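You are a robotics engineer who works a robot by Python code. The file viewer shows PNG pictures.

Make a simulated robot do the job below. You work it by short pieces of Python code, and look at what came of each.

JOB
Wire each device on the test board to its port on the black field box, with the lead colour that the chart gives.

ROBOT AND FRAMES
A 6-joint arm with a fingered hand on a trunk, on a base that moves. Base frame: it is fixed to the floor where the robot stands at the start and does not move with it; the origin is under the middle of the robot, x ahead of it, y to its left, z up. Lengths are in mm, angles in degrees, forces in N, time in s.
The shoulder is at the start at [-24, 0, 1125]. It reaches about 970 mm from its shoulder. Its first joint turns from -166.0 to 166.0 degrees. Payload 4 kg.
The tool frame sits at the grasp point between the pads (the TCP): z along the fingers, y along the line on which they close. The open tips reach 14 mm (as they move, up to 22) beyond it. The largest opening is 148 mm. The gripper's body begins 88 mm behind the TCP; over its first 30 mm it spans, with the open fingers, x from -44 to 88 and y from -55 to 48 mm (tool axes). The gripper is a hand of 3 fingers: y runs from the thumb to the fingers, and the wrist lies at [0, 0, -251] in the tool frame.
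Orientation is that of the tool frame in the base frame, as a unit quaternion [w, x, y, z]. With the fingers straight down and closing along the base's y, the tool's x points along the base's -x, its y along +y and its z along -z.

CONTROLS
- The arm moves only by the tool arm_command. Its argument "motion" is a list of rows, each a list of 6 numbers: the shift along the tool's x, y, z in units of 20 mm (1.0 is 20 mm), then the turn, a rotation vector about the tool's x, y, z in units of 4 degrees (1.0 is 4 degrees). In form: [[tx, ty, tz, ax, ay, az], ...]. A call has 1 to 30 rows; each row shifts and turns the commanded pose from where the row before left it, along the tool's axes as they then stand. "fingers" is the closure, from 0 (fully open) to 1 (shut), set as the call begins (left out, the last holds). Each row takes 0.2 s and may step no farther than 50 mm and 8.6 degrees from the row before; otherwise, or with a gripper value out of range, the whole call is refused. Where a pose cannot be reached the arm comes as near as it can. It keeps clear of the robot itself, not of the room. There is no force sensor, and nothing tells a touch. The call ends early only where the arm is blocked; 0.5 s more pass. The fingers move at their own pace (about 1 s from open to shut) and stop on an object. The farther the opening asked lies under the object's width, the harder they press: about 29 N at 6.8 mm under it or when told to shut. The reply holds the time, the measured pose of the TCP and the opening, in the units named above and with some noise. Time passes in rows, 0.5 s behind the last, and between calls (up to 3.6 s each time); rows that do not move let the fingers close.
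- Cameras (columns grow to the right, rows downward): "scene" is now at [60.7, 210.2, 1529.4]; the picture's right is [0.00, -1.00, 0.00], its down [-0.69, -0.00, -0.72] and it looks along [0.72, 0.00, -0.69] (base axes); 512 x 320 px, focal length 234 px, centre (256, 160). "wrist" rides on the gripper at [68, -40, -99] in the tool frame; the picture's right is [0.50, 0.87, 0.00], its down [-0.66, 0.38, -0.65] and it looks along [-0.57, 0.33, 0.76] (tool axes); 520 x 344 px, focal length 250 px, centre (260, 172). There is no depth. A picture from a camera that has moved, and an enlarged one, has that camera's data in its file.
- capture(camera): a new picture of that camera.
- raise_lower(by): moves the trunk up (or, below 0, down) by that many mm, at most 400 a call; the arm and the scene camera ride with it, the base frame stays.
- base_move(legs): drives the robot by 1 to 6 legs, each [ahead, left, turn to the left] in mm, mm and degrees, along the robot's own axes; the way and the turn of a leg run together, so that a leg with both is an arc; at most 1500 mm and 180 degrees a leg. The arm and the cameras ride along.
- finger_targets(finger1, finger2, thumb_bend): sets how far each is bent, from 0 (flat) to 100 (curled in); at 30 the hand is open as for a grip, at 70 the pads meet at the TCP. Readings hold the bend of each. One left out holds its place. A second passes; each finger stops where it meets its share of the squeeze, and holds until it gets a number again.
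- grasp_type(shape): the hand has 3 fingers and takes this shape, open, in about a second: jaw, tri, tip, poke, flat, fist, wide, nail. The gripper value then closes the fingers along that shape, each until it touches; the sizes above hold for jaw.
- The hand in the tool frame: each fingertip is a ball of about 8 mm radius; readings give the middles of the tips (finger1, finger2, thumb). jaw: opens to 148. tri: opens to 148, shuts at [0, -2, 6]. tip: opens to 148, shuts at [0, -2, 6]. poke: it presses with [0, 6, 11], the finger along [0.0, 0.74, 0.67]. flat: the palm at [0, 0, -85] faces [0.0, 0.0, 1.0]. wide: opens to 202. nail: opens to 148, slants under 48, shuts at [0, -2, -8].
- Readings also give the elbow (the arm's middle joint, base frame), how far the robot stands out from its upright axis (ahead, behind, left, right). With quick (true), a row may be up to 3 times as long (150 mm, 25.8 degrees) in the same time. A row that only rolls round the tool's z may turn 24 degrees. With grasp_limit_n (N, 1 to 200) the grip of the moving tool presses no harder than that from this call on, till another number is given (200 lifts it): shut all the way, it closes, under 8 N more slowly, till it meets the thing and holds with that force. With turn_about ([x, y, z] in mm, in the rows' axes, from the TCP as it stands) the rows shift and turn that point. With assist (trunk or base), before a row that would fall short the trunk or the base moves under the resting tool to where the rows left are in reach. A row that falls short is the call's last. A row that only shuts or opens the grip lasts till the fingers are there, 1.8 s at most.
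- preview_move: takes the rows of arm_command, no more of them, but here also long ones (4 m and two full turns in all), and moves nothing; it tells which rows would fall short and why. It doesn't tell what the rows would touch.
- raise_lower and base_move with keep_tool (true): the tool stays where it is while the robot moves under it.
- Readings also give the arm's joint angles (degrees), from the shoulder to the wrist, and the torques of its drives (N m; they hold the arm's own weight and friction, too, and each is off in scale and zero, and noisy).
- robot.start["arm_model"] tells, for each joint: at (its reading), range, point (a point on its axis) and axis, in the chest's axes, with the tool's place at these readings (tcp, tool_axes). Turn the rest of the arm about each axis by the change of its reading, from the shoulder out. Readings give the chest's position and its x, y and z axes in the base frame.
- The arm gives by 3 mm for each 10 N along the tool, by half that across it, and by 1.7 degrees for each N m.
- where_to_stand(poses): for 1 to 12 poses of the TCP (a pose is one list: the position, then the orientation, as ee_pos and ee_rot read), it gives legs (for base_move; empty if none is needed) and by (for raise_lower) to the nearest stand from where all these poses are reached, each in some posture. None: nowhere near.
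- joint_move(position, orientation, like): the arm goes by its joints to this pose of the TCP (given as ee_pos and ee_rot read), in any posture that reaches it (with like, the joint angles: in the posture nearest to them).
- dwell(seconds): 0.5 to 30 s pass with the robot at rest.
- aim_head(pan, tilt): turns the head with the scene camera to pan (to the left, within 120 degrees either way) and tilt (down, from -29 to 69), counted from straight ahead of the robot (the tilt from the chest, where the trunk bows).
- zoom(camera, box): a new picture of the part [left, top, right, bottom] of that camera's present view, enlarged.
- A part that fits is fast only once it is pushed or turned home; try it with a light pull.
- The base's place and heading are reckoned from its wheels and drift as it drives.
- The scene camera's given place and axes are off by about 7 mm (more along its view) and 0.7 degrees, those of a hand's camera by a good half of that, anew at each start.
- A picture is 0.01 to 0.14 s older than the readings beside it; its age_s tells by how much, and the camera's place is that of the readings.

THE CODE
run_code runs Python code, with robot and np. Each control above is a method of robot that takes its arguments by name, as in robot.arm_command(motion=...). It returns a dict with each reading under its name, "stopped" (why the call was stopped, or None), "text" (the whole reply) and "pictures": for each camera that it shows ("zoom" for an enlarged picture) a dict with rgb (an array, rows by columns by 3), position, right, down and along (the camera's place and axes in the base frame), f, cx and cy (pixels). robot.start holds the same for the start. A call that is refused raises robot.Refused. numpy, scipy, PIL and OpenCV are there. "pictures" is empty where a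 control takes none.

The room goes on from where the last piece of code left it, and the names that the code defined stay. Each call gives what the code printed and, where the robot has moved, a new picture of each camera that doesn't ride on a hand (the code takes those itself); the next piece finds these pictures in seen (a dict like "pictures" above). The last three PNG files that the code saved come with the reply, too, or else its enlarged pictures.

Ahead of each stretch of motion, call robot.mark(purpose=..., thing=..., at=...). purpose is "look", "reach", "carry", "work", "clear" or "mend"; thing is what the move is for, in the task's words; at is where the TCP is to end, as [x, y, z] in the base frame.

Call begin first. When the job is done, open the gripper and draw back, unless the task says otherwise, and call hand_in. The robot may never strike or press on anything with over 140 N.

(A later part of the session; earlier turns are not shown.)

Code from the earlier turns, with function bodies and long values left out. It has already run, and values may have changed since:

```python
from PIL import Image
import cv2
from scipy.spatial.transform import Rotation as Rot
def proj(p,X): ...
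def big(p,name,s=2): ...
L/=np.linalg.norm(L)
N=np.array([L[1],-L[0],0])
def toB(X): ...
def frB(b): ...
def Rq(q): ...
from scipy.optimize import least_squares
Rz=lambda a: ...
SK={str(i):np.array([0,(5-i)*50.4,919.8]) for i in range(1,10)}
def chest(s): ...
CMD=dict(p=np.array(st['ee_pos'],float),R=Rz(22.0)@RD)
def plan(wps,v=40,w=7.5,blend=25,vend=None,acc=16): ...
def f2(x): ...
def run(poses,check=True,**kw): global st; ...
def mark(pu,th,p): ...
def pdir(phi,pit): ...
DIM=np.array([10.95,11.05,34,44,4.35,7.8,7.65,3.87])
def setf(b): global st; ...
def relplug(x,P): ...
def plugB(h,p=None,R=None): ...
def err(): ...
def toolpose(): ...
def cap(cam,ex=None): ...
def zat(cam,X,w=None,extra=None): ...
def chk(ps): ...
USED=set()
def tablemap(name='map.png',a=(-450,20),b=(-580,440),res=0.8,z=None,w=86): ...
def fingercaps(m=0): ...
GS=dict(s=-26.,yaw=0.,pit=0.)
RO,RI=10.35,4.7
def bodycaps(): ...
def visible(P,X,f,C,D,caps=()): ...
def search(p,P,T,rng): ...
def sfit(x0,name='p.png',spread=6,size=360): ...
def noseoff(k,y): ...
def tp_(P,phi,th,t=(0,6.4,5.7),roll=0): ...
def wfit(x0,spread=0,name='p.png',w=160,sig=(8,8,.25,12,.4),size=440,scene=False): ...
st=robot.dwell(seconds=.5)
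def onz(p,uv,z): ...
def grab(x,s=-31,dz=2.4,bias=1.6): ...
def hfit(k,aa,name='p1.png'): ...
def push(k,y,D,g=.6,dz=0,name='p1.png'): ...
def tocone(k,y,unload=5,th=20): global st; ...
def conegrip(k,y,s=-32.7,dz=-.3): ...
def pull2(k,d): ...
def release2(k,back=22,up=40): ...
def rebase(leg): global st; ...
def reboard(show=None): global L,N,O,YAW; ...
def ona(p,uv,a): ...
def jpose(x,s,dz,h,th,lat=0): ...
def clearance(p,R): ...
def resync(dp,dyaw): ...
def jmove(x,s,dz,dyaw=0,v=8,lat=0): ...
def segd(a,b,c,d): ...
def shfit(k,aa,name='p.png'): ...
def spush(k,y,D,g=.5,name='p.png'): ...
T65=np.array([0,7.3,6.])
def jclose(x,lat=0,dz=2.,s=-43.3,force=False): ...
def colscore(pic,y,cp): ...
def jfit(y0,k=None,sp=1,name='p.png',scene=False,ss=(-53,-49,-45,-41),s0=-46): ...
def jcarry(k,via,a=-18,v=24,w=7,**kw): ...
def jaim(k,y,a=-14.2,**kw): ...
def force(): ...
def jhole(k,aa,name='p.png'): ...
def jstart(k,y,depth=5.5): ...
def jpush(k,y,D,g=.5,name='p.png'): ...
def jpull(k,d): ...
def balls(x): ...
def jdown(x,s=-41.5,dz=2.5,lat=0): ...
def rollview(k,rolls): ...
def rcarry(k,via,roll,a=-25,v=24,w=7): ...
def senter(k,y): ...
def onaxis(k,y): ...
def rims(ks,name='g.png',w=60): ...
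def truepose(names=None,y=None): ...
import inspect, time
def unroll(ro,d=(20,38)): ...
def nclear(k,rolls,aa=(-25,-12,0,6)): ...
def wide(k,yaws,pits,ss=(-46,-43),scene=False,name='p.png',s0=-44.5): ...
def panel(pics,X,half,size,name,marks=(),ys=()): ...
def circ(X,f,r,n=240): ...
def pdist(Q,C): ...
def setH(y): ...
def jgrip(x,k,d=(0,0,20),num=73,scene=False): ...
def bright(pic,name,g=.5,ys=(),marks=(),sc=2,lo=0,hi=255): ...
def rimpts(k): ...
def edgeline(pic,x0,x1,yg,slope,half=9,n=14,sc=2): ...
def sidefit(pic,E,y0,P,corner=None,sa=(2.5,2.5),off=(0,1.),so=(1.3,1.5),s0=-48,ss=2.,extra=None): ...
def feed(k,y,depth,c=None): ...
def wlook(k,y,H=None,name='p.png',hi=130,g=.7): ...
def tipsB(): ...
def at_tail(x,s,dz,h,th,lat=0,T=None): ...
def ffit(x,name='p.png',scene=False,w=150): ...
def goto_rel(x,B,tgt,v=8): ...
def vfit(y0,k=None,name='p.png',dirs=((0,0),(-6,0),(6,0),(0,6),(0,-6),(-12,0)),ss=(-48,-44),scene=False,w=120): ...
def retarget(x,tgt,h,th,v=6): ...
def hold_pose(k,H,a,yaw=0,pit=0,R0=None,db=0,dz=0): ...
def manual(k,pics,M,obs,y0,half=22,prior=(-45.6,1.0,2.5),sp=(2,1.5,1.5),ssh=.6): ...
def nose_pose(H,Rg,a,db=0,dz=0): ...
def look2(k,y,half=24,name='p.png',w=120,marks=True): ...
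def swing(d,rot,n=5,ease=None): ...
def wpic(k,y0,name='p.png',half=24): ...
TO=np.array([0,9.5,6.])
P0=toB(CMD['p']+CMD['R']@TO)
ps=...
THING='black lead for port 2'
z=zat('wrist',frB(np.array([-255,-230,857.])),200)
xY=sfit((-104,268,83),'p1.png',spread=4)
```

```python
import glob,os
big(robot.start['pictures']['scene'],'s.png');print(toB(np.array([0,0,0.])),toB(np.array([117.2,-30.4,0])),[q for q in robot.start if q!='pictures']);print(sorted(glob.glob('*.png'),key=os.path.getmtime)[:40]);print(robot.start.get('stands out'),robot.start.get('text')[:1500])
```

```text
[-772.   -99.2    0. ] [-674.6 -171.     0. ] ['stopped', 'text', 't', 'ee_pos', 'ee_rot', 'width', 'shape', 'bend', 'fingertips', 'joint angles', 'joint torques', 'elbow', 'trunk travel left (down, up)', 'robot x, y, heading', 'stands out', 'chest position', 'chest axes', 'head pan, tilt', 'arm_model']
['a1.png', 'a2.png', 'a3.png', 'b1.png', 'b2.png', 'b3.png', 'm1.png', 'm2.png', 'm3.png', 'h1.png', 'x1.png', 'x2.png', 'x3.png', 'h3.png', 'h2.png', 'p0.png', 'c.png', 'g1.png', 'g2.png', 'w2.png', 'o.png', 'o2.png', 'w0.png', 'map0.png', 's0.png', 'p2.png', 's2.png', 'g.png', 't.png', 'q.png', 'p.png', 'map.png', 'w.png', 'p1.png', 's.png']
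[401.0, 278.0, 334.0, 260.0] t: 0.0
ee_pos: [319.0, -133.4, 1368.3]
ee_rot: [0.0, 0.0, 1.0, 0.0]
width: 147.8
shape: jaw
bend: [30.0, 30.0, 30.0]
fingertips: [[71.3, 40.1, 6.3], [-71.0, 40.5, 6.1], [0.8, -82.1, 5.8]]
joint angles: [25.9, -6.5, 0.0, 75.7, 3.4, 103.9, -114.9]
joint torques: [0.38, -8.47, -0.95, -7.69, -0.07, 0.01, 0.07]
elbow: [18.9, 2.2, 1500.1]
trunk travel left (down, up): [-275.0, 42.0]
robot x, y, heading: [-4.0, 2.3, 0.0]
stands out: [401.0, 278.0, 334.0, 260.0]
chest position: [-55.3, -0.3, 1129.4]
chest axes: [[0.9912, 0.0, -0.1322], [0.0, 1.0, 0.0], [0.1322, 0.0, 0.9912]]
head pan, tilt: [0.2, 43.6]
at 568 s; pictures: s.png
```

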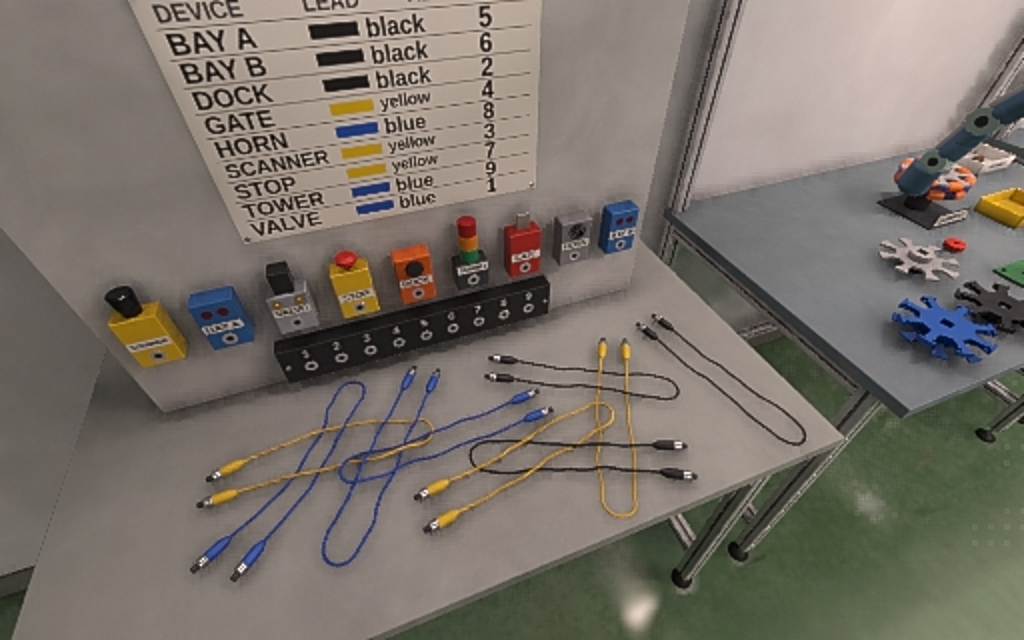

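```python
fs=['a1','a2','a3','b1','b2','b3','m1','m2','m3','h1','x1','x2','x3','h3','h2','w0','s0','w2','s2','c']
ims=[np.array(Image.open(f+'.png').convert('RGB').resize((300,200))) for f in fs]
Image.fromarray(np.vstack([np.hstack(ims[i:i+5]) for i in range(0,20,5)])).save('q.png')
```

```text
at 568 s; pictures: q.png
```

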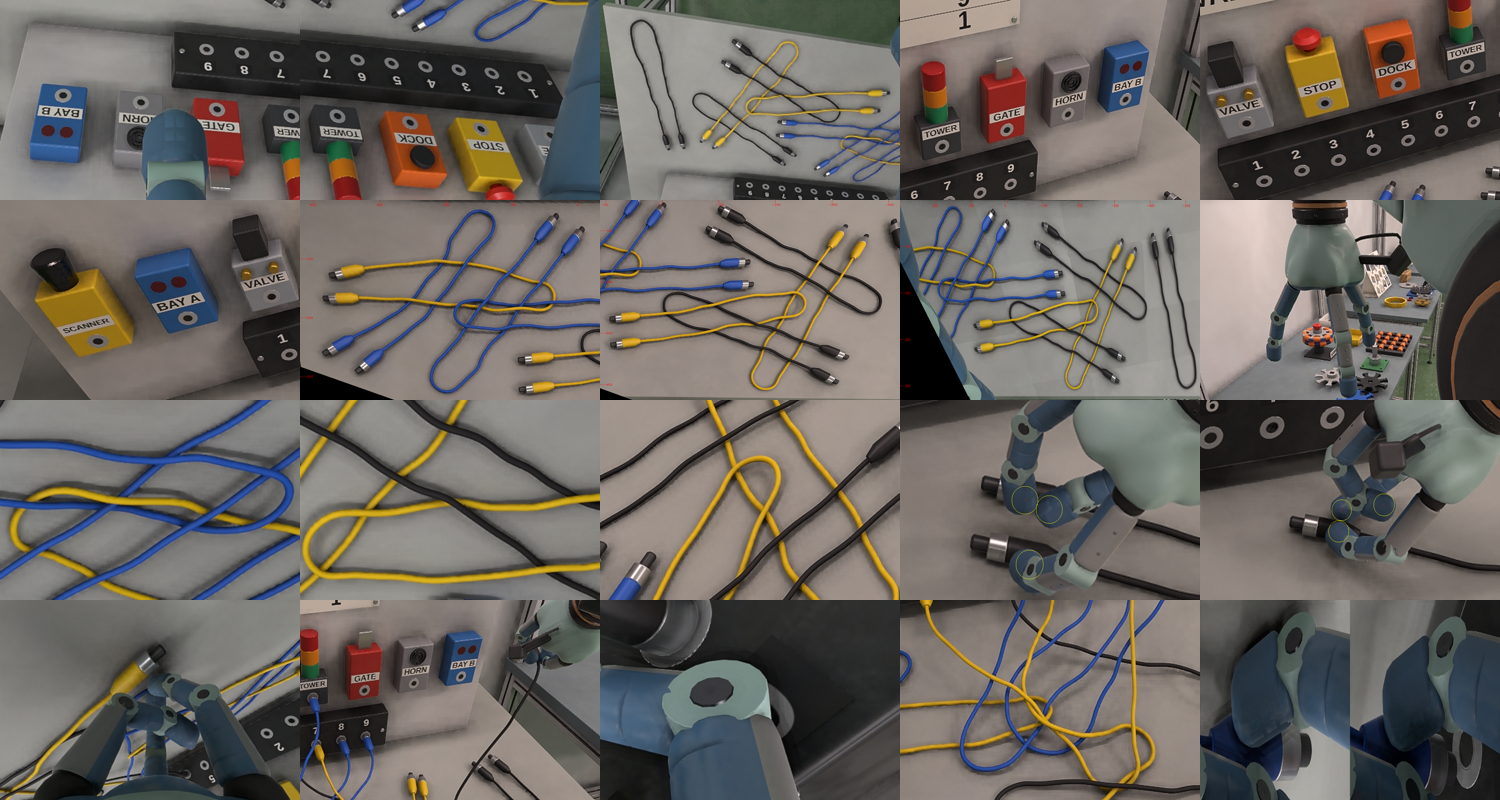

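```python
mark('look','floor to the left of the base',CMD['p']);st=robot.aim_head(pan=75,tilt=60);S=cap('scene');im=np.asarray(S['rgb']).astype(np.uint8).copy()
for a in np.arange(-1000,-380,30):
    for b in (183,460):
        u=proj(S,frB(np.array([a,b,0.])));cv2.circle(im,(int(u[0]),int(u[1])),1,(255,0,255),-1)
Image.fromarray(im).resize((1024,640)).save('s.png')
```

```text
at 570 s; pictures: scene, s.png
```

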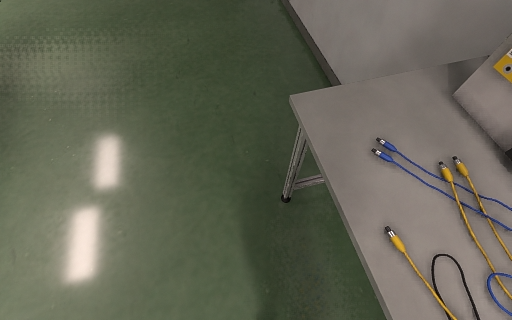

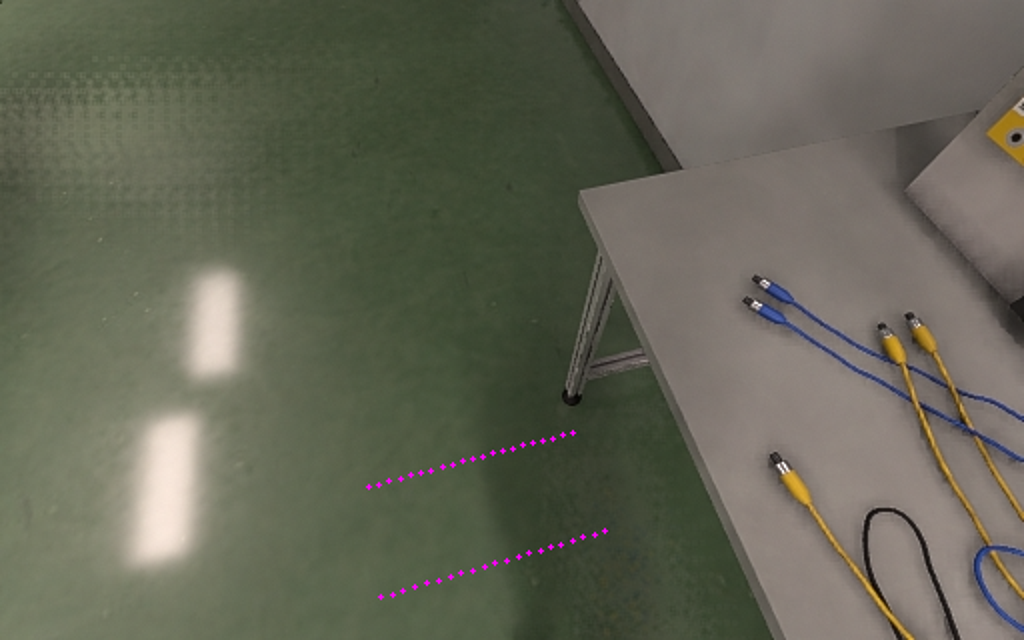

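```python
THING='yellow lead for port 3';k='3';mark('reach',THING,frB(np.array([-114,229,860.])))
st=robot.aim_head(pan=-13.9,tilt=39);b0=st['robot x, y, heading'];print(st['head pan, tilt'])
st=robot.base_move(legs=[[0,275,0]],keep_tool=True);print(st['stopped'],b0,st['robot x, y, heading'],err(),st['joint angles'])
CMD['p']=np.array(st['ee_pos'],float);CMD['R']=Rq(st['ee_rot']);reboard();print(toB(cap('scene')['position']),toB(CMD['p']));big(cap('scene'),'s.png')
```

```text
[-13.9, 39.0]
None [117.2, -30.4, 22.1] [6.1, 231.9, 22.1] (array([-2.7,  2.3,  1. ]), array([ 0. , -0. ,  0.2])) [29.1, -1.6, 0.0, 113.3, -11.5, 34.6, 35.6]
['1', '2', '3', 'SCANNER', 'BAYA', 'VALVE', 'STOP', 'DOCK'] [-2.3 -2.  -0.  -0.   0.   0.  -0.  -0.   0. ] 0.03615122514191274
['1', '2', '3', 'SCANNER', 'BAYA', 'VALVE', 'STOP', 'DOCK'] [ 0.1 -0.1  0.  -0.   0.1  0.1  0.  -0.   0. ] 0.03718504797654008
[-599.4  296.  1400.9] [-277.1 -156.2  977. ]
at 579 s; pictures: scene, s.png
```

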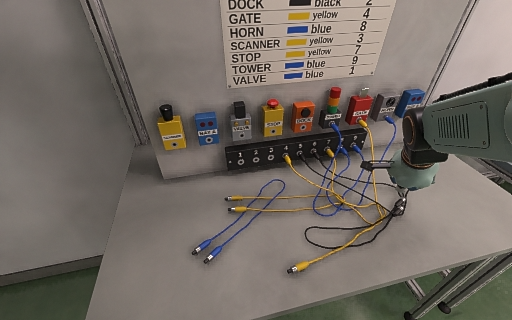

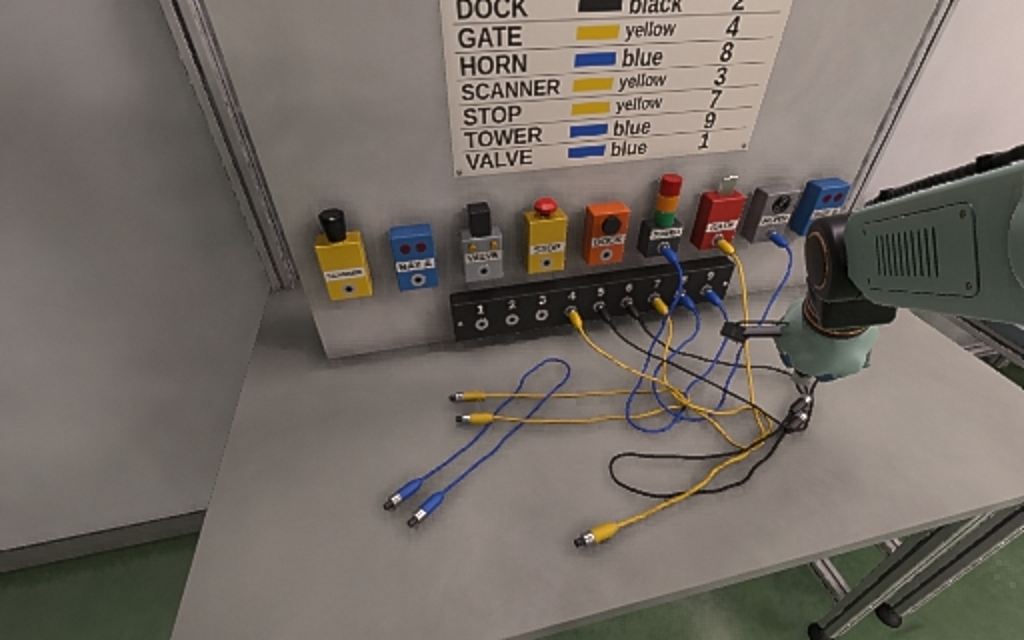

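```python
x=sfit(xY[[0,1,3]],'p1.png',spread=2);pg,Rg=jpose(x,-41.5,2.2,x[3],27);mark('reach',THING,pg)
ps=plan([tp_((-230,40,985),10,27,T65),tp_((-140,195,935),70,27,T65),(pg+[0,0,34],Rg),(pg+[0,0,16],Rg)],v=36,w=8,blend=20);chk(ps);run(ps);setf([66,66,None]);xs=x.copy();x=wfit(x,spread=2,scene=True)
```

```text
[-108.31, 270.0, 857.29, 82.11, -0.51] sc 3199 108 108
q min [1, -9, 83, -10, 31, -100, 0] max [29, 28, 120, 34, 59, 32, 0]
t 583.1 rows 20 at [-112.79, 219.64, 878.6] err [1.97, -0.31, 1.1] [0.1, 0.23, -0.1] q [1, 28, 82, 32, 59, -100]
bend [66.0, 66.0, 99.0] tips [[14.7, 7.4, 5.1], [-14.1, 8.0, 5.9], [0.3, 28.0, -37.7]] 
[-108.71, 269.98, 857.63, 81.83, -1.11] sc 3080 inl 108/110 ['1:45', 0.0] balls [[-42.6, 11.7, 19.5], [-41.6, -17.1, 19.0]] hand-cmd [2.3, -0.8, 1.5] tq [-20.75, -7.65, 0.12]
at 584 s; pictures: scene, p1.png, p.png
```

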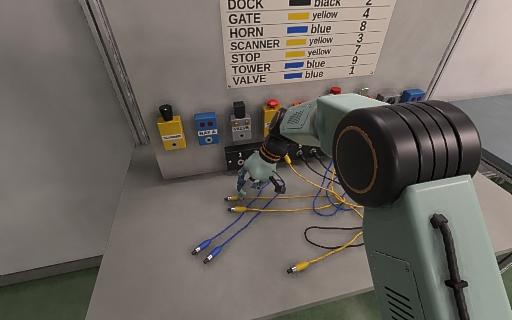

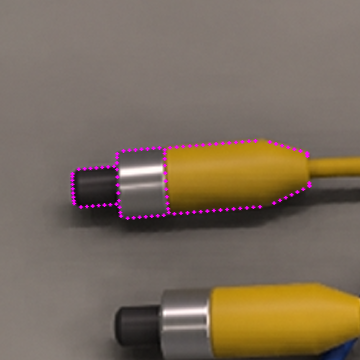

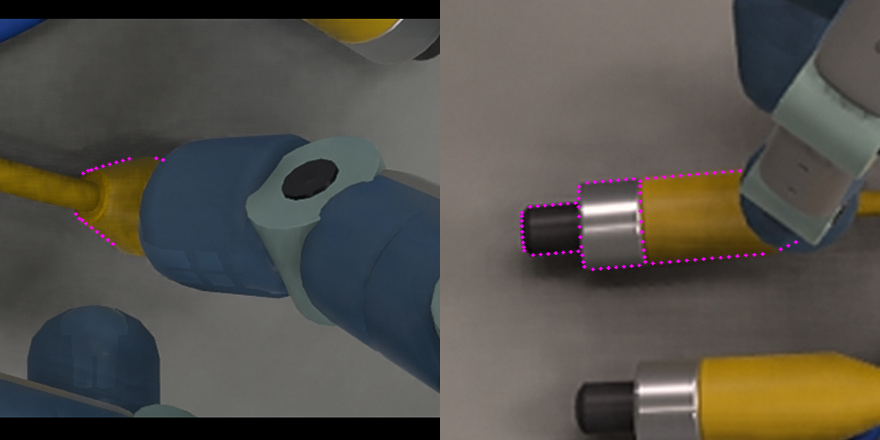

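```python
def down(x,s=-41.3,dz=2.1,scene=True):
    GS['tq']=np.array(st['joint torques']);x=x.copy();x[2]=857.3;x[4]=-.5
    for it in range(3):
        p,R,ex,ks=truepose();B=relplug(x,p+np.array(st['fingertips'])[:2]@R.T);m=B.mean(0);print('balls',B.round(1).tolist(),'F',force())
        if it and abs(m[0]-s)<1.5 and abs(m[1])<1.5 and -1<m[2]-dz<1.1: return x,True
        if it==2: return x,False
        d=(s-m[0])*pdir(x[3],0)-m[1]*pdir(x[3]+90,0)+[0,0,dz-m[2]]
        if it: d*=.7
        pg=CMD['p']+d;mark('reach',THING,pg);run(plan(([(pg-[0,0,d[2]*.55],CMD['R'])] if d[2]<-6 else [])+[(pg,CMD['R'])],v=8,w=4,blend=3))
x,ok=down(x);x2=wfit(x,scene=True);print(ok)
```

```text
balls [[-42.4, 11.7, 20.3], [-41.4, -17.1, 19.7]] F [0. 0. 0.]
t 585.1 rows 3 at [-117.78, 219.81, 860.3] err [0.55, -0.69, 1.77] [0.36, 0.05, -0.28] q [1, 28, 84, 33, 57, -101]
balls [[-41.8, 16.1, 2.6], [-40.8, -12.7, 2.1]] F [-1.1  0.8 -4.6]
t 585.8 rows 1 at [-116.43, 219.7, 862.9] err [0.0, -1.17, 3.71] [0.32, 0.27, -0.23] q [1, 29, 84, 33, 57, -101]
balls [[-40.9, 14.5, 3.2], [-42.4, -11.8, 3.1]] F [ 2.  -0.1 -8.4]
[-108.42, 269.99, 857.13, 82.38, -0.88] sc 3172 inl 121/121 [] balls [[-40.8, 15.2, 3.1], [-42.5, -11.1, 3.0]] hand-cmd [0.0, -1.2, 3.7] tq [-16.08, -5.97, -0.57]
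True
at 586 s; pictures: scene, p.png
```

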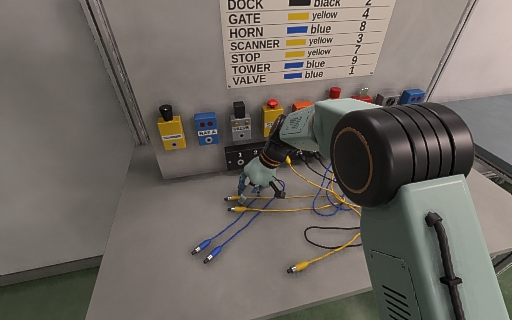

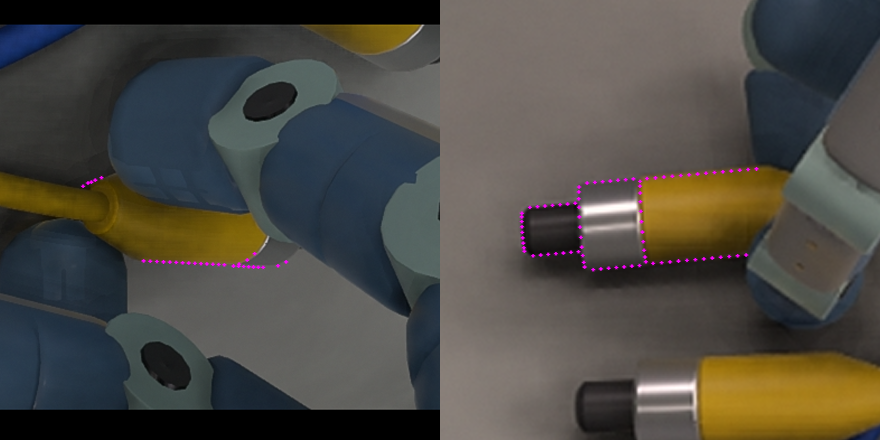

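```python
run([(CMD['p']+[0,0,1.3]-1.6*pdir(x[3]+90,0),CMD['R'])]);p,R,ex,ks=truepose();B=relplug(x2,p+np.array(st['fingertips'])[:2]@R.T);print(B.round(1).tolist(),force())
assert abs(B[:,1].mean())<1.6 and B[:,2].mean()<3.8
y=jgrip(x2,k,d=(-2,-2,20),num=75,scene=True)
```

```text
t 586.5 rows 1 at [-115.78, 219.98, 862.9] err [-0.09, -0.52, 1.69] [0.19, 0.22, -0.29] q [1, 29, 84, 33, 57, -101]
[[-41.1, 13.8, 3.2], [-43.0, -12.0, 2.1]] [ 1.8 -0.8 -6. ]
bend [72.0, 72.0, 100.0] tips [[9.0, -2.1, 1.3], [-9.3, -2.5, 1.3], [0.2, 27.8, -40.2]] 
F [-1.3 -3.1 -7.3]
t 590.2 rows 3 at [-116.69, 219.05, 879.4] err [0.29, 0.0, -1.16] [-0.09, 0.18, -0.22] q [1, 27, 83, 32, 59, -100]
[[4.0, -7.4, -0.5], [-10.8, -14.0, -2.7], [0.2, 27.8, -40.2]] [75.0, 74.0, 100.0]
['1:38', 0.01] sc 2690 inl 102/102 sd [0.12, 0.05, 0.13, 0.25, 0.27] balls [[-46.6, 7.6, 3.5], [-47.8, -8.7, 2.1]] in hand: yaw -19.2 tilt 41.7 | ang [62.1, -14.0] [-93.94, 247.6, 862.69]
at 591 s; pictures: scene, p.png
```

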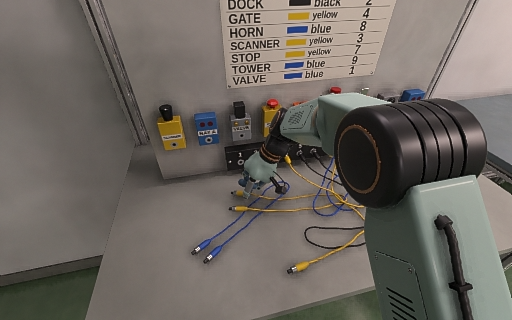

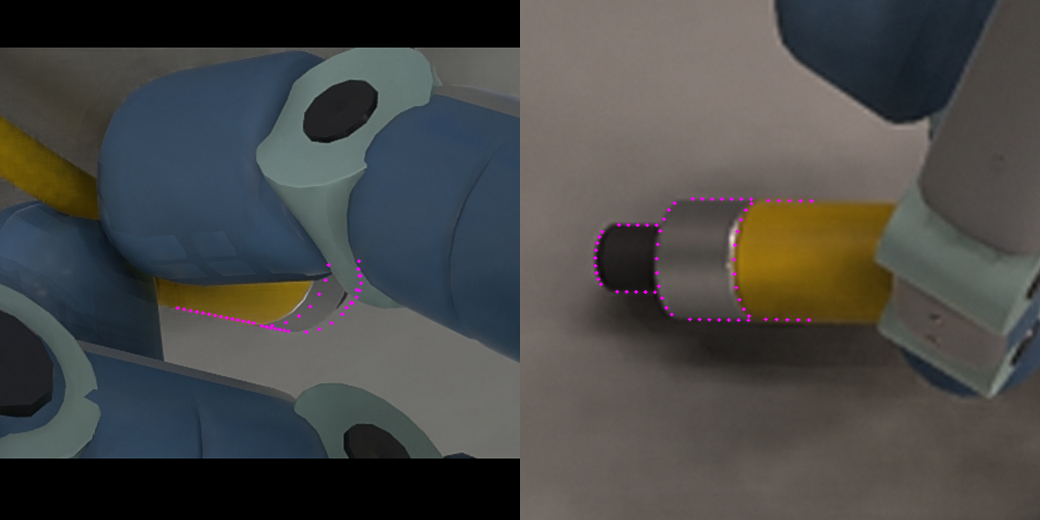

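```python
H=GS['H'];TJ=np.array(st['fingertips'])[:2].mean(0)
ps=plan([tp_(P,ph,th,TJ) for P,ph,th in [((-124,200,903),74,27),((-122,140,918),42,25),((-92,103,918),12,22),((-72,102,916),8,21)]],v=20,w=7,blend=16);chk(ps);run(ps)
print(st['fingertips'],st['bend']);p,R=toolpose();y0=plugB(H,p,R);bright(cap('wrist'),'w.png',g=.8);z=zat('scene',frB(SK[k])-45*N,56);bright(z,'s.png',g=.7)
y=vfit(np.r_[y0[:3],-3,-15],k,dirs=((0,0),(8,0),(-8,0),(0,8),(8,8),(16,0)),ss=(-47,))
```

```text
q min [1, 16, 85, 6, 39, -97, 0] max [4, 25, 95, 32, 58, -13, 0]
t 593.6 rows 13 at [-61.83, 106.47, 917.7] err [-0.01, -0.28, -0.03] [-0.06, 0.15, -0.4] q [2, 21, 85, 6, 42, -13]
[[3.4, -9.3, -2.0], [-10.4, -15.2, -4.9], [0.2, 27.8, -40.2]] [75.0, 74.0, 100.0]
['1:42', '2:40', 0.07] sc [1493, 529, 386, 249] inl 45/45 sd [1.89, 1.15, 1.55, 0.58, 0.43] balls [[-44.4, 6.1, 3.2], [-46.1, -9.1, 3.3]] in hand: yaw -18.5 tilt 42.5 | ang [-12.2, -20.4] ring [-33.87, -10.6, -5.23] nose [-23.8, -12.78, -9.07] [[3.4, -9.3, -2.0], [-10.4, -15.2, -4.9]] [75.0, 74.0, 100.0]
at 594 s; pictures: scene, w.png, s.png, p.png
```

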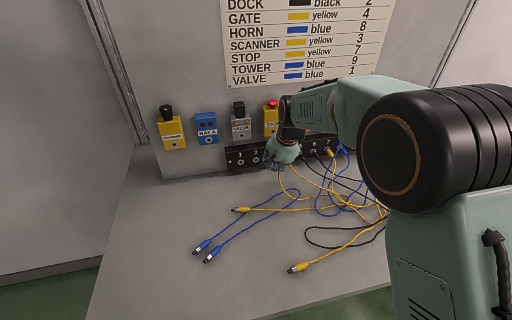

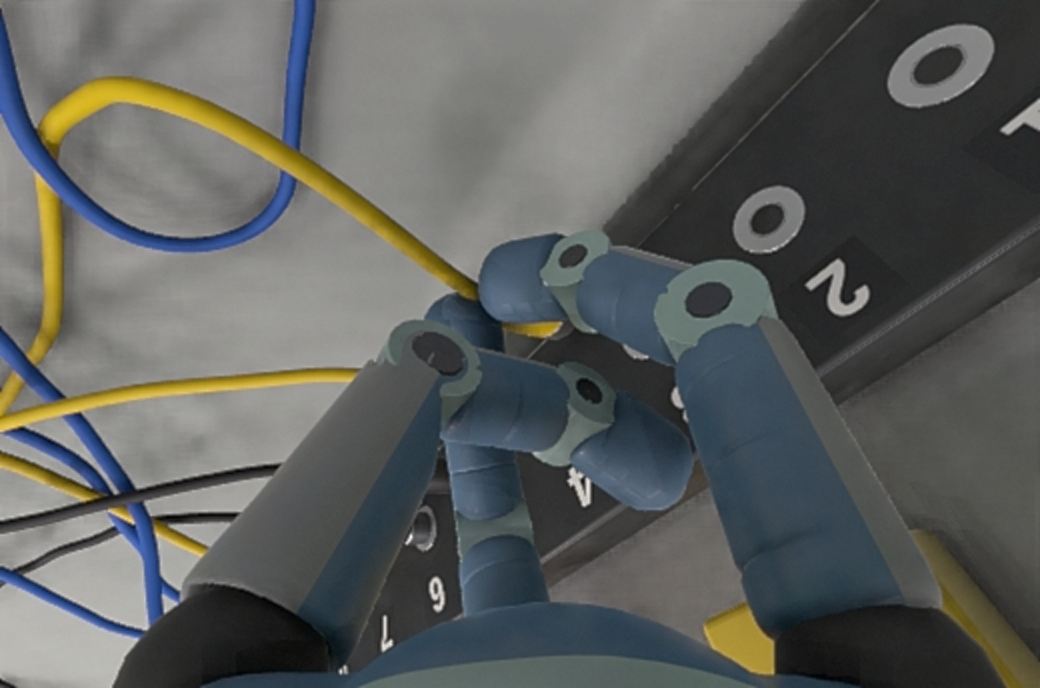

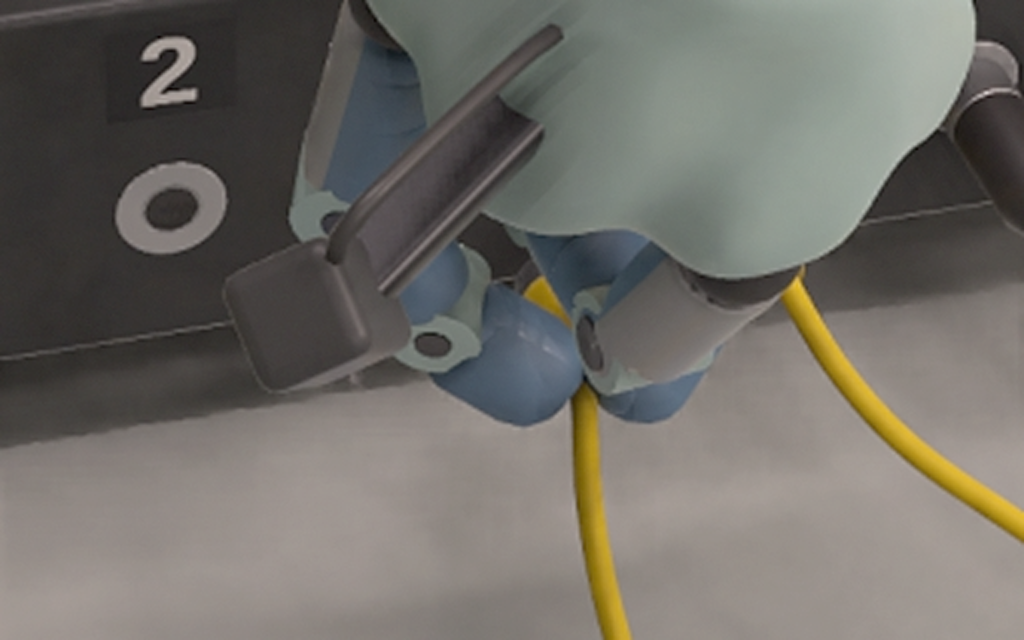

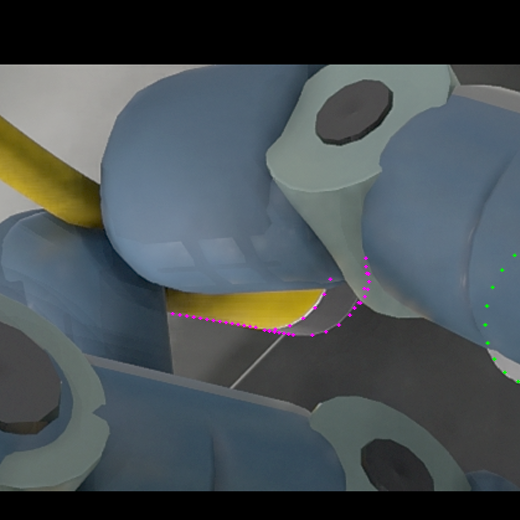

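```python
pics,M=look2(k,y,half=20);Xc=frB(y[:3])-10*pdir(*y[3:5])
```

```text
['1:40', '2:38', 0.07] ring [-33.87, -10.6, -5.23] [-12.2 -20.4] nose [-23.8, -12.78, -9.07]
at 594 s; pictures: p.png
```

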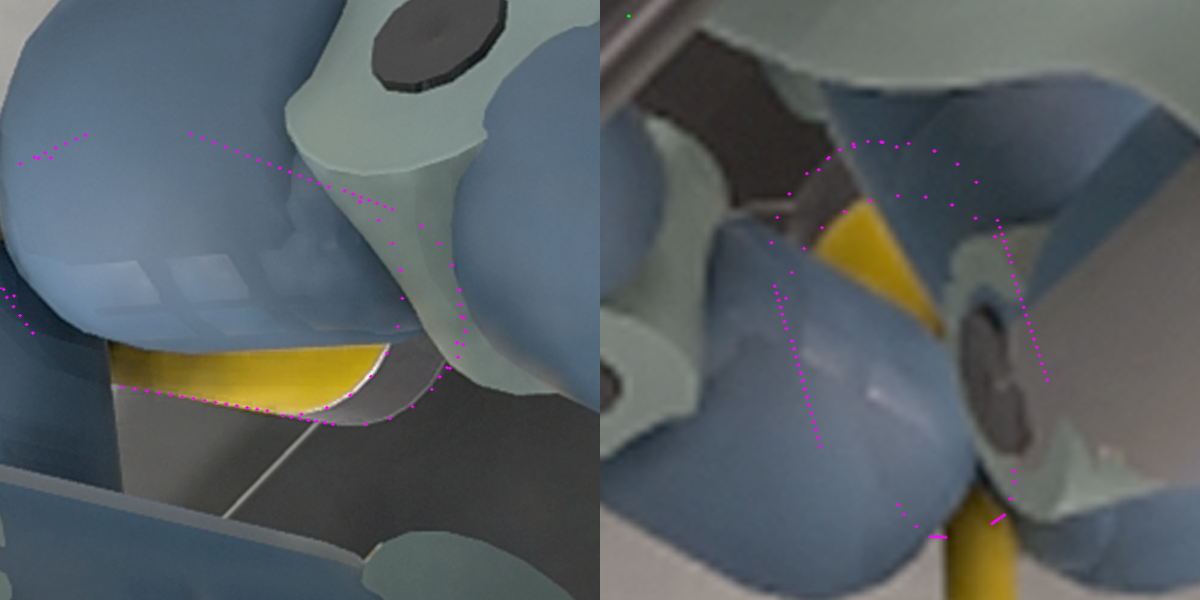

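```python
obs=[dict(side=[(120,386),(200,399),(280,412)],rear=[(388,347),(372,378),(345,400),(312,413)],front=[(443,365),(425,396),(395,416),(365,424)]),dict(rear=[(268,199),(245,210),(228,228),(216,250)],front=[(238,160),(210,180),(192,207),(183,232)])]
y=manual(k,pics,M,obs,y,half=20,prior=(-47.2,-.5,2.8))
def aimpose(k,H,a,yaw,pit,roll=0):
    """tool pose that stands the plug at this yaw and pitch, its nose on the socket's axis a mm out"""
    f=(CMD['R']@H[1])@Rz(YAW);y0,p0=np.degrees(np.arctan2(f[1],f[0])),np.degrees(np.arcsin(f[2]))
    Rg=Rz(yaw)@Rot.from_rotvec(-L*np.radians(pit)).as_matrix()@Rot.from_rotvec(N*np.radians(roll)).as_matrix()@Rot.from_rotvec(L*np.radians(p0)).as_matrix()@Rz(-y0)@CMD['R']
    return frB(SK[k]+[a,0,0])-Rg@(H[0]+10.9*H[1])-.5*(GS['p']-CMD['p']),Rg
H=GS['H'];PR=relplug(y,GS['p']+GS['R']@np.array(st['fingertips'])[:2].mean(0))
pg,Rg=aimpose(k,H,-4.5,-4,-7);p,R=toolpose();print([toB(pg+Rg@((c[1]-p)@R)).round().tolist() for c in fingercaps(0)])
mark('work',THING,pg+15*N);run(plan([(pg-6*N,Rg),(pg,Rg)],v=8,w=4.5,blend=5));p,R=toolpose();y0=plugB(H,p,R);print(st['fingertips'],st['bend'])
y=vfit(y0,k,dirs=((0,0),(0,-5),(4,0)),ss=(-47,))
```

```text
['1:40', '2:37', 0.08] ring [-32.13, -11.98, -6.78] ang [-13.  -20.9] nose [-22.12, -14.3, -10.71] shift [ 0.1 -0.2  0.1 -0.1] rms 0.53 sd [1.2 0.7 1.1 0.6 0.5] P [-47.7  -1.1   3.6]
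in hand yaw -19.2 tilt 43.1
[[-64.0, 154.0, 956.0], [-60.0, 136.0, 923.0], [-61.0, 115.0, 914.0], [-42.0, 79.0, 964.0], [-49.0, 84.0, 924.0], [-63.0, 100.0, 915.0], [-89.0, 105.0, 933.0], [-58.0, 115.0, 947.0], [-52.0, 119.0, 967.0]]
t 595.0 rows 5 at [-51.24, 113.0, 916.4] err [1.05, -0.71, -1.17] [-0.17, 0.2, -0.3] q [2, 18, 96, 17, 22, -33]
[[3.4, -9.3, -2.0], [-10.4, -15.2, -4.9], [0.2, 27.8, -40.2]] [75.0, 75.0, 100.0]
['1:49', '2:38', 0.07] sc [1382, 1366, 236, 141] inl 43/43 sd [2.29, 0.82, 0.98, 0.49, 0.43] balls [[-45.7, 6.6, 3.6], [-47.5, -8.6, 3.8]] in hand: yaw -17.9 tilt 42.6 | ang [-3.0, -6.9] ring [-16.83, 1.09, 0.96] nose [-5.93, 0.52, -0.37] [[3.4, -9.3, -2.0], [-10.4, -15.2, -4.9]] [75.0, 75.0, 100.0]
at 600 s; pictures: scene, p.png
```

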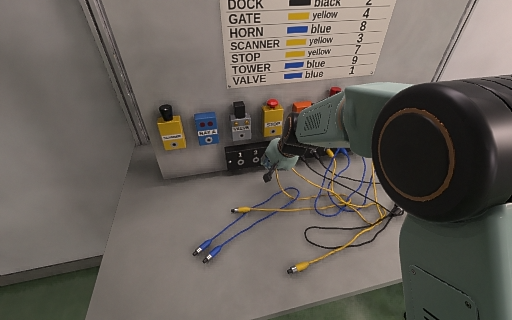

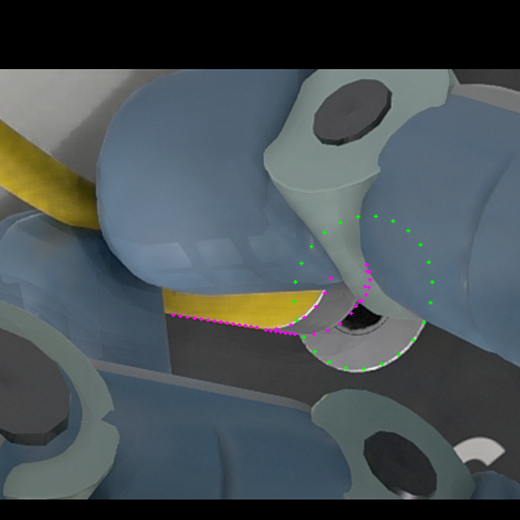

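```python
H=GS['H'];GS['tq']=np.array(st['joint torques']);p0=CMD['p'].copy();R0=CMD['R'];c=-.2*L+[0,0,.6]
run([(p0+2*N+c,R0),(p0+4.5*N+c,R0),(p0+7*N+c-[0,0,.2],R0),(p0+9.5*N+c-[0,0,.6],R0)]);p,R=toolpose();y0=plugB(H,p,R);print(force());y=vfit(y0,k,dirs=((0,0),),ss=(-47,))
```

```text
t 601.0 rows 4 at [-45.0, 111.36, 916.8] err [-2.51, -2.43, -0.91] [-0.3, 0.39, -0.39] q [2, 19, 94, 16, 23, -33]
[ 6.8 -0.8  0. ]
['1:39', '2:38', 0.04] sc [1528, 481] inl 46/46 sd [1.98, 0.72, 0.89, 0.46, 0.39] balls [[-45.7, 7.8, 4.3], [-47.3, -7.9, 4.5]] in hand: yaw -17.3 tilt 41.7 | ang [-2.3, -6.3] ring [-13.39, -0.2, 0.24] nose [-2.46, -0.65, -0.97] [[5.0, -12.3, -2.7], [-9.4, -18.1, -5.4]] [76.0, 76.0, 100.0]
at 601 s; pictures: scene, p.png
```

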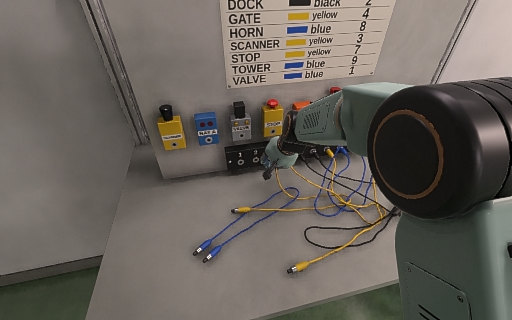

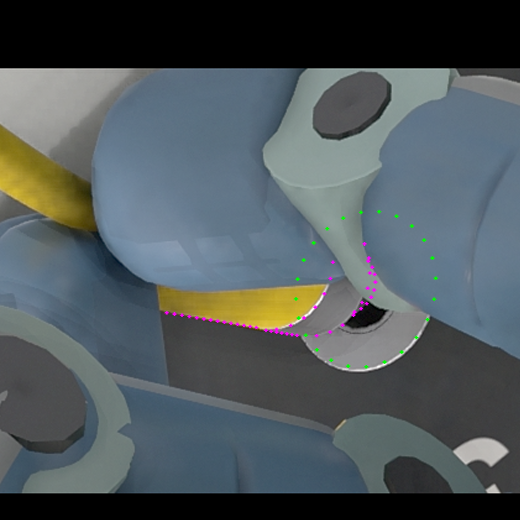

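```python
def rimshift(k,pic,y):
    """where the flange is seen, against the model: shift in the socket's plane"""
    X=frB(SK[k]);P=circ(X,N,RO,90);T=np.roll(P,-1,0)-np.roll(P,1,0);T[0]=P[1]-P[0];T[-1]=P[-1]-P[-2];T/=np.linalg.norm(T,axis=1)[:,None]
    vis=visible(P,frB(y[:3]),pdir(*y[3:5]),pic['position'],DIM,fingercaps(1.5)+bodycaps());d=np.zeros(2)
    for rng in (1.2,.6,.4):
        e,n,sc,ok,w=search(pic,P+d[0]*L+[0,0,d[1]],T,rng);ok&=vis
        s=least_squares(lambda z:np.r_[(((proj(pic,P+z[0]*L+[0,0,z[1]])-e)*n).sum(1)/sc*w)[ok]/.12,z/1.],d,loss='cauchy');d=s.x
    return d,int(ok.sum())
def contact(k,y,a=-.3):
    pic=GS['pics'][0];e=toB(frB(y[:3]))-toB(pic['position']);e/=np.linalg.norm(e);o=noseoff(k,y);o=o+e*(a-o[0])/e[0];d,n=rimshift(k,pic,y);print('los',f2(e),'nose at contact',f2(o),'rim',f2(d),n,'-> off',f2(o[1:]-d));return o[1:]-d
off=contact(k,y)
```

```text
los [0.85, -0.31, -0.43] nose at contact [-0.3, -1.45, -2.07] rim [-0.28, 0.41] 11 -> off [-1.17, -2.49]
at 601 s; pictures: none, as the robot has not moved
```

```python
def retry(off,back,fwd=0):
    p0=CMD['p'].copy();R0=CMD['R'];c=-off[0]*L-[0,0,off[1]];mark('mend',THING,p0+c)
    run([(p0-back*.6*N+c*.1,R0),(p0-back*N+c*.6,R0),(p0-(back-.5)*N+c,R0),(p0+(fwd-back)*.5*N+c,R0),(p0+fwd*N+c,R0)]);print(st['fingertips'],st['bend'],'F',force())
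H=GS['H'];retry((-1.2,-2.3),7.5,0);p,R=toolpose();y=vfit(plugB(H,p,R),k,dirs=((0,0),),ss=(-47,))
```

```text
t 602.5 rows 5 at [-42.06, 113.31, 919.3] err [0.32, -2.0, -1.02] [-0.16, 0.16, -0.4] q [2, 19, 94, 16, 23, -32]
[[0.3, -9.3, -4.7], [-2.1, -20.6, -11.8], [0.4, 27.8, -39.0]] [77.0, 81.0, 100.0] F [ 0.2  0.4 -0.2]
['1:41', '2:44', 0.05] sc [207, 91] inl 19/20 sd [2.34, 0.96, 1.05, 1.32, 1.27] balls [[-35.3, 2.2, 6.0], [-47.3, -3.9, 4.7]] in hand: yaw -16.1 tilt 40.9 | ang [-1.1, -5.4] ring [-17.77, 4.0, 5.31] nose [-6.82, 3.79, 4.27] [[0.3, -9.3, -4.7], [-2.1, -20.6, -11.8]] [77.0, 81.0, 100.0]
at 604 s; pictures: scene, p.png
```

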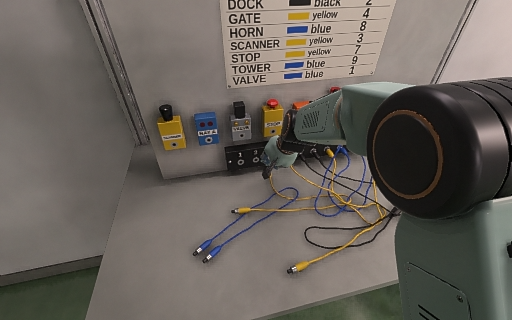

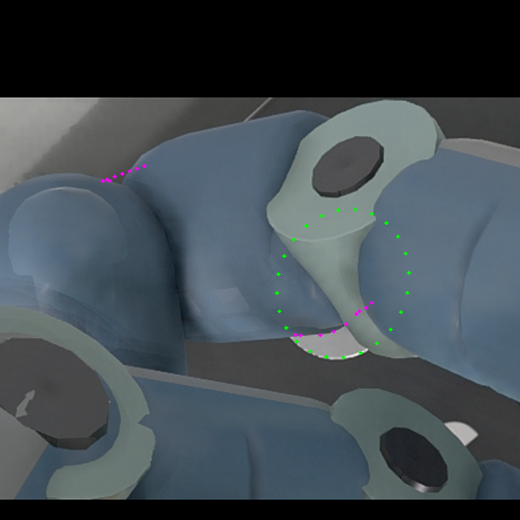

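```python
setf([66,66,None]);bright(cap('wrist'),'w.png',g=.8);tablemap('map.png',a=(-400,20),b=(-250,420),res=.7)
```

```text
bend [66.0, 66.0, 100.0] tips [[13.3, 8.2, 5.7], [-13.0, 7.5, 5.7], [0.4, 27.8, -39.0]]
at 606 s; pictures: scene, w.png, map.png
```

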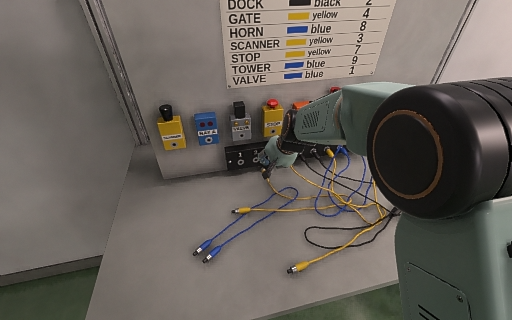

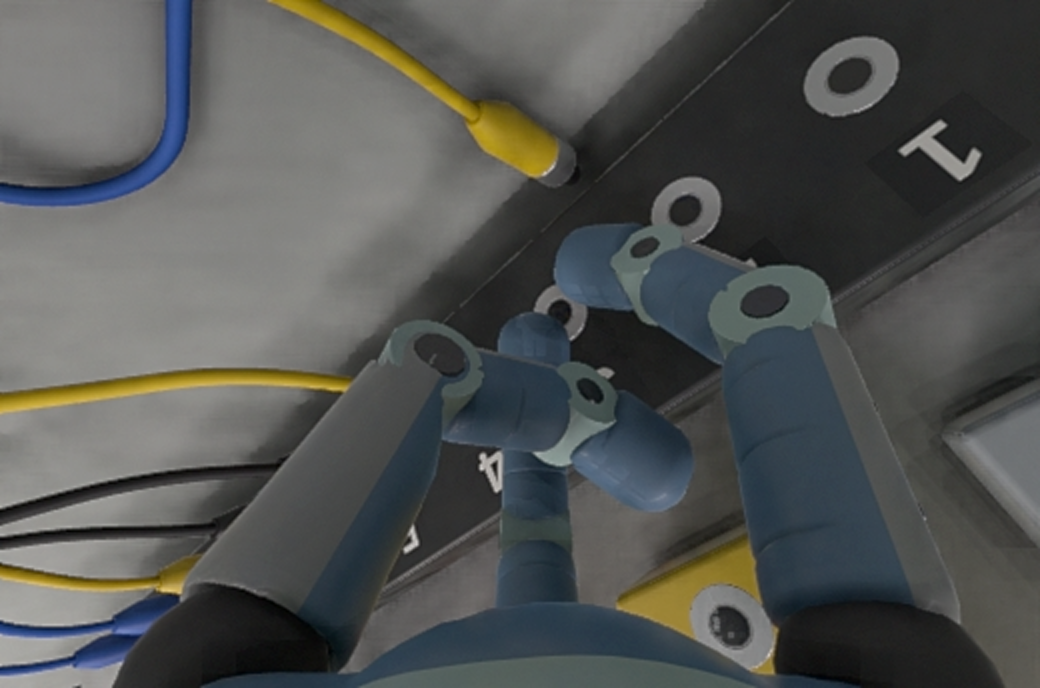

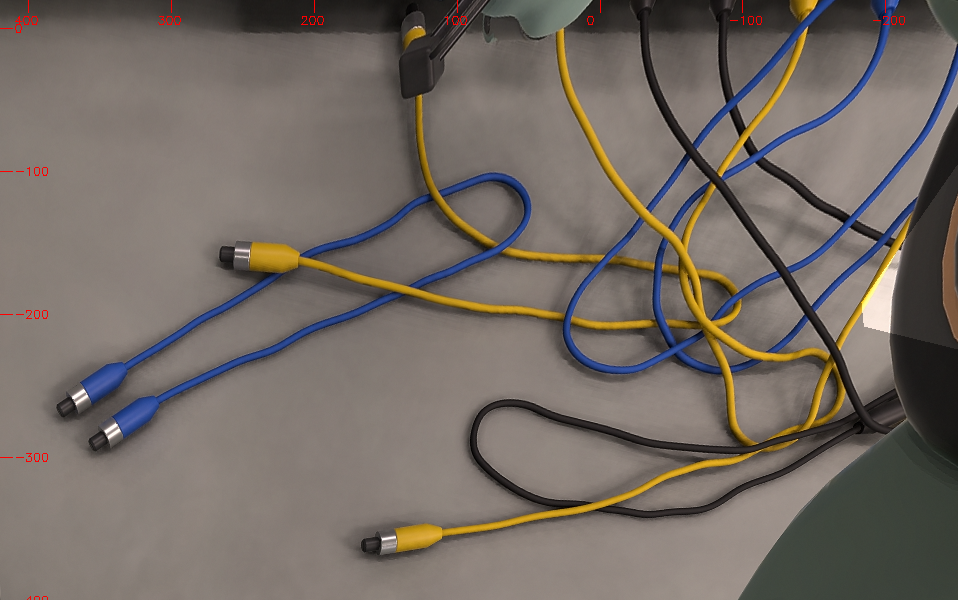

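```python
p,R,ex,ks=truepose();W=cap('wrist',ex);r0=onz(W,(562/2,165/2),857);t0=onz(W,(475/2,118/2),857);print(r0,t0)
x=wfit(np.r_[r0,np.degrees(np.arctan2(*(r0-t0)[1::-1])),0],spread=3,name='p1.png')
pg,Rg=jpose(x,-41.5,2.9,x[3],26);print([toB(pg+Rg@((c[1]-p)@R)).round().tolist() for c in fingercaps(0)],toB(CMD['p']+CMD['R']@T65))
```

```text
[  1.7 133.5 857. ] [-42.8 127.6 857. ]
[-1.49, 132.44, 857.93, 4.57, -0.39] sc 3304 inl 98/100 ['1:39', '2:38', 0.08] balls [[-35.5, -0.7, 60.6], [-31.1, -26.5, 62.5]] hand-cmd [-0.6, -1.9, -0.4] tq [-18.75, -7.94, -0.47]
[[-47.0, 177.0, 909.0], [-44.0, 156.0, 879.0], [-43.0, 142.0, 861.0], [-40.0, 81.0, 909.0], [-40.0, 102.0, 879.0], [-41.0, 116.0, 860.0], [-88.0, 125.0, 882.0], [-53.0, 128.0, 891.0], [-44.0, 129.0, 909.0]] [-32.8 117.9 919.6]
at 606 s; pictures: p1.png
```

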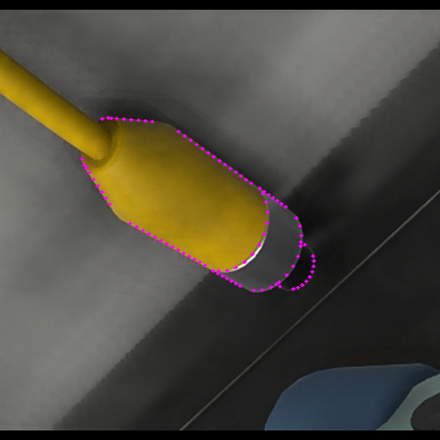

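```python
pg,Rg=jpose(x,-41.3,2.0,x[3],18);mark('mend',THING,pg)
ps=plan([tp_((-46,126,900),8,26,T65),(pg+[0,0,14],Rg)],v=12,w=5,blend=8);chk(ps);run(ps);x=wfit(x,name='p1.png')
def down(x,s=-41.3,dz=2.0):
    GS['tq']=np.array(st['joint torques']);x=x.copy();x[2]=857.3;x[4]=-.5
    for it in range(2):
        p,R,ex,ks=truepose();B=relplug(x,p+np.array(st['fingertips'])[:2]@R.T);m=B.mean(0);print('balls',B.round(1).tolist(),'F',force())
        if it: return x
        d=(s-m[0])*pdir(x[3],0)-m[1]*pdir(x[3]+90,0)+[0,0,dz-m[2]]
        pg=CMD['p']+d;run(plan([(pg-[0,0,d[2]*.55],CMD['R']),(pg,CMD['R'])],v=7,w=4,blend=3))
x=down(x);x2=wfit(x)
```

```text
q min [-1, 19, 81, 1, 25, -27, 0] max [2, 27, 93, 14, 42, -4, 0]
t 607.2 rows 6 at [-51.73, 126.55, 876.6] err [0.42, -1.72, -0.56] [-0.29, 0.18, -0.15] q [-1, 27, 81, 1, 42, -4]
[-0.36, 133.82, 857.31, 6.32, -0.53] sc 558 inl 21/21 ['1:38', 0.0] balls [[-41.0, 11.6, 16.7], [-42.5, -14.7, 16.6]] hand-cmd [0.7, -1.6, 0.0] tq [-21.12, -7.93, -0.27]
balls [[-41.0, 11.6, 16.8], [-42.5, -14.7, 16.7]] F [0. 0. 0.]
t 608.3 rows 3 at [-50.3, 128.24, 863.3] err [1.08, -1.33, 1.05] [-0.18, 0.03, -0.09] q [-1, 28, 82, 1, 40, -4]
balls [[-39.9, 13.3, 3.5], [-41.4, -13.0, 3.4]] F [ 0.9 -0.3 -3.4]
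[0.67, 133.1, 857.37, 4.46, -0.62] sc 1240 inl 39/41 ['3:24', 0.0] balls [[-41.3, 12.8, 3.4], [-42.0, -13.5, 3.2]] hand-cmd [1.2, -1.4, 1.5] tq [-19.41, -6.53, -0.25]
at 608 s; pictures: scene, p1.png, p.png
```

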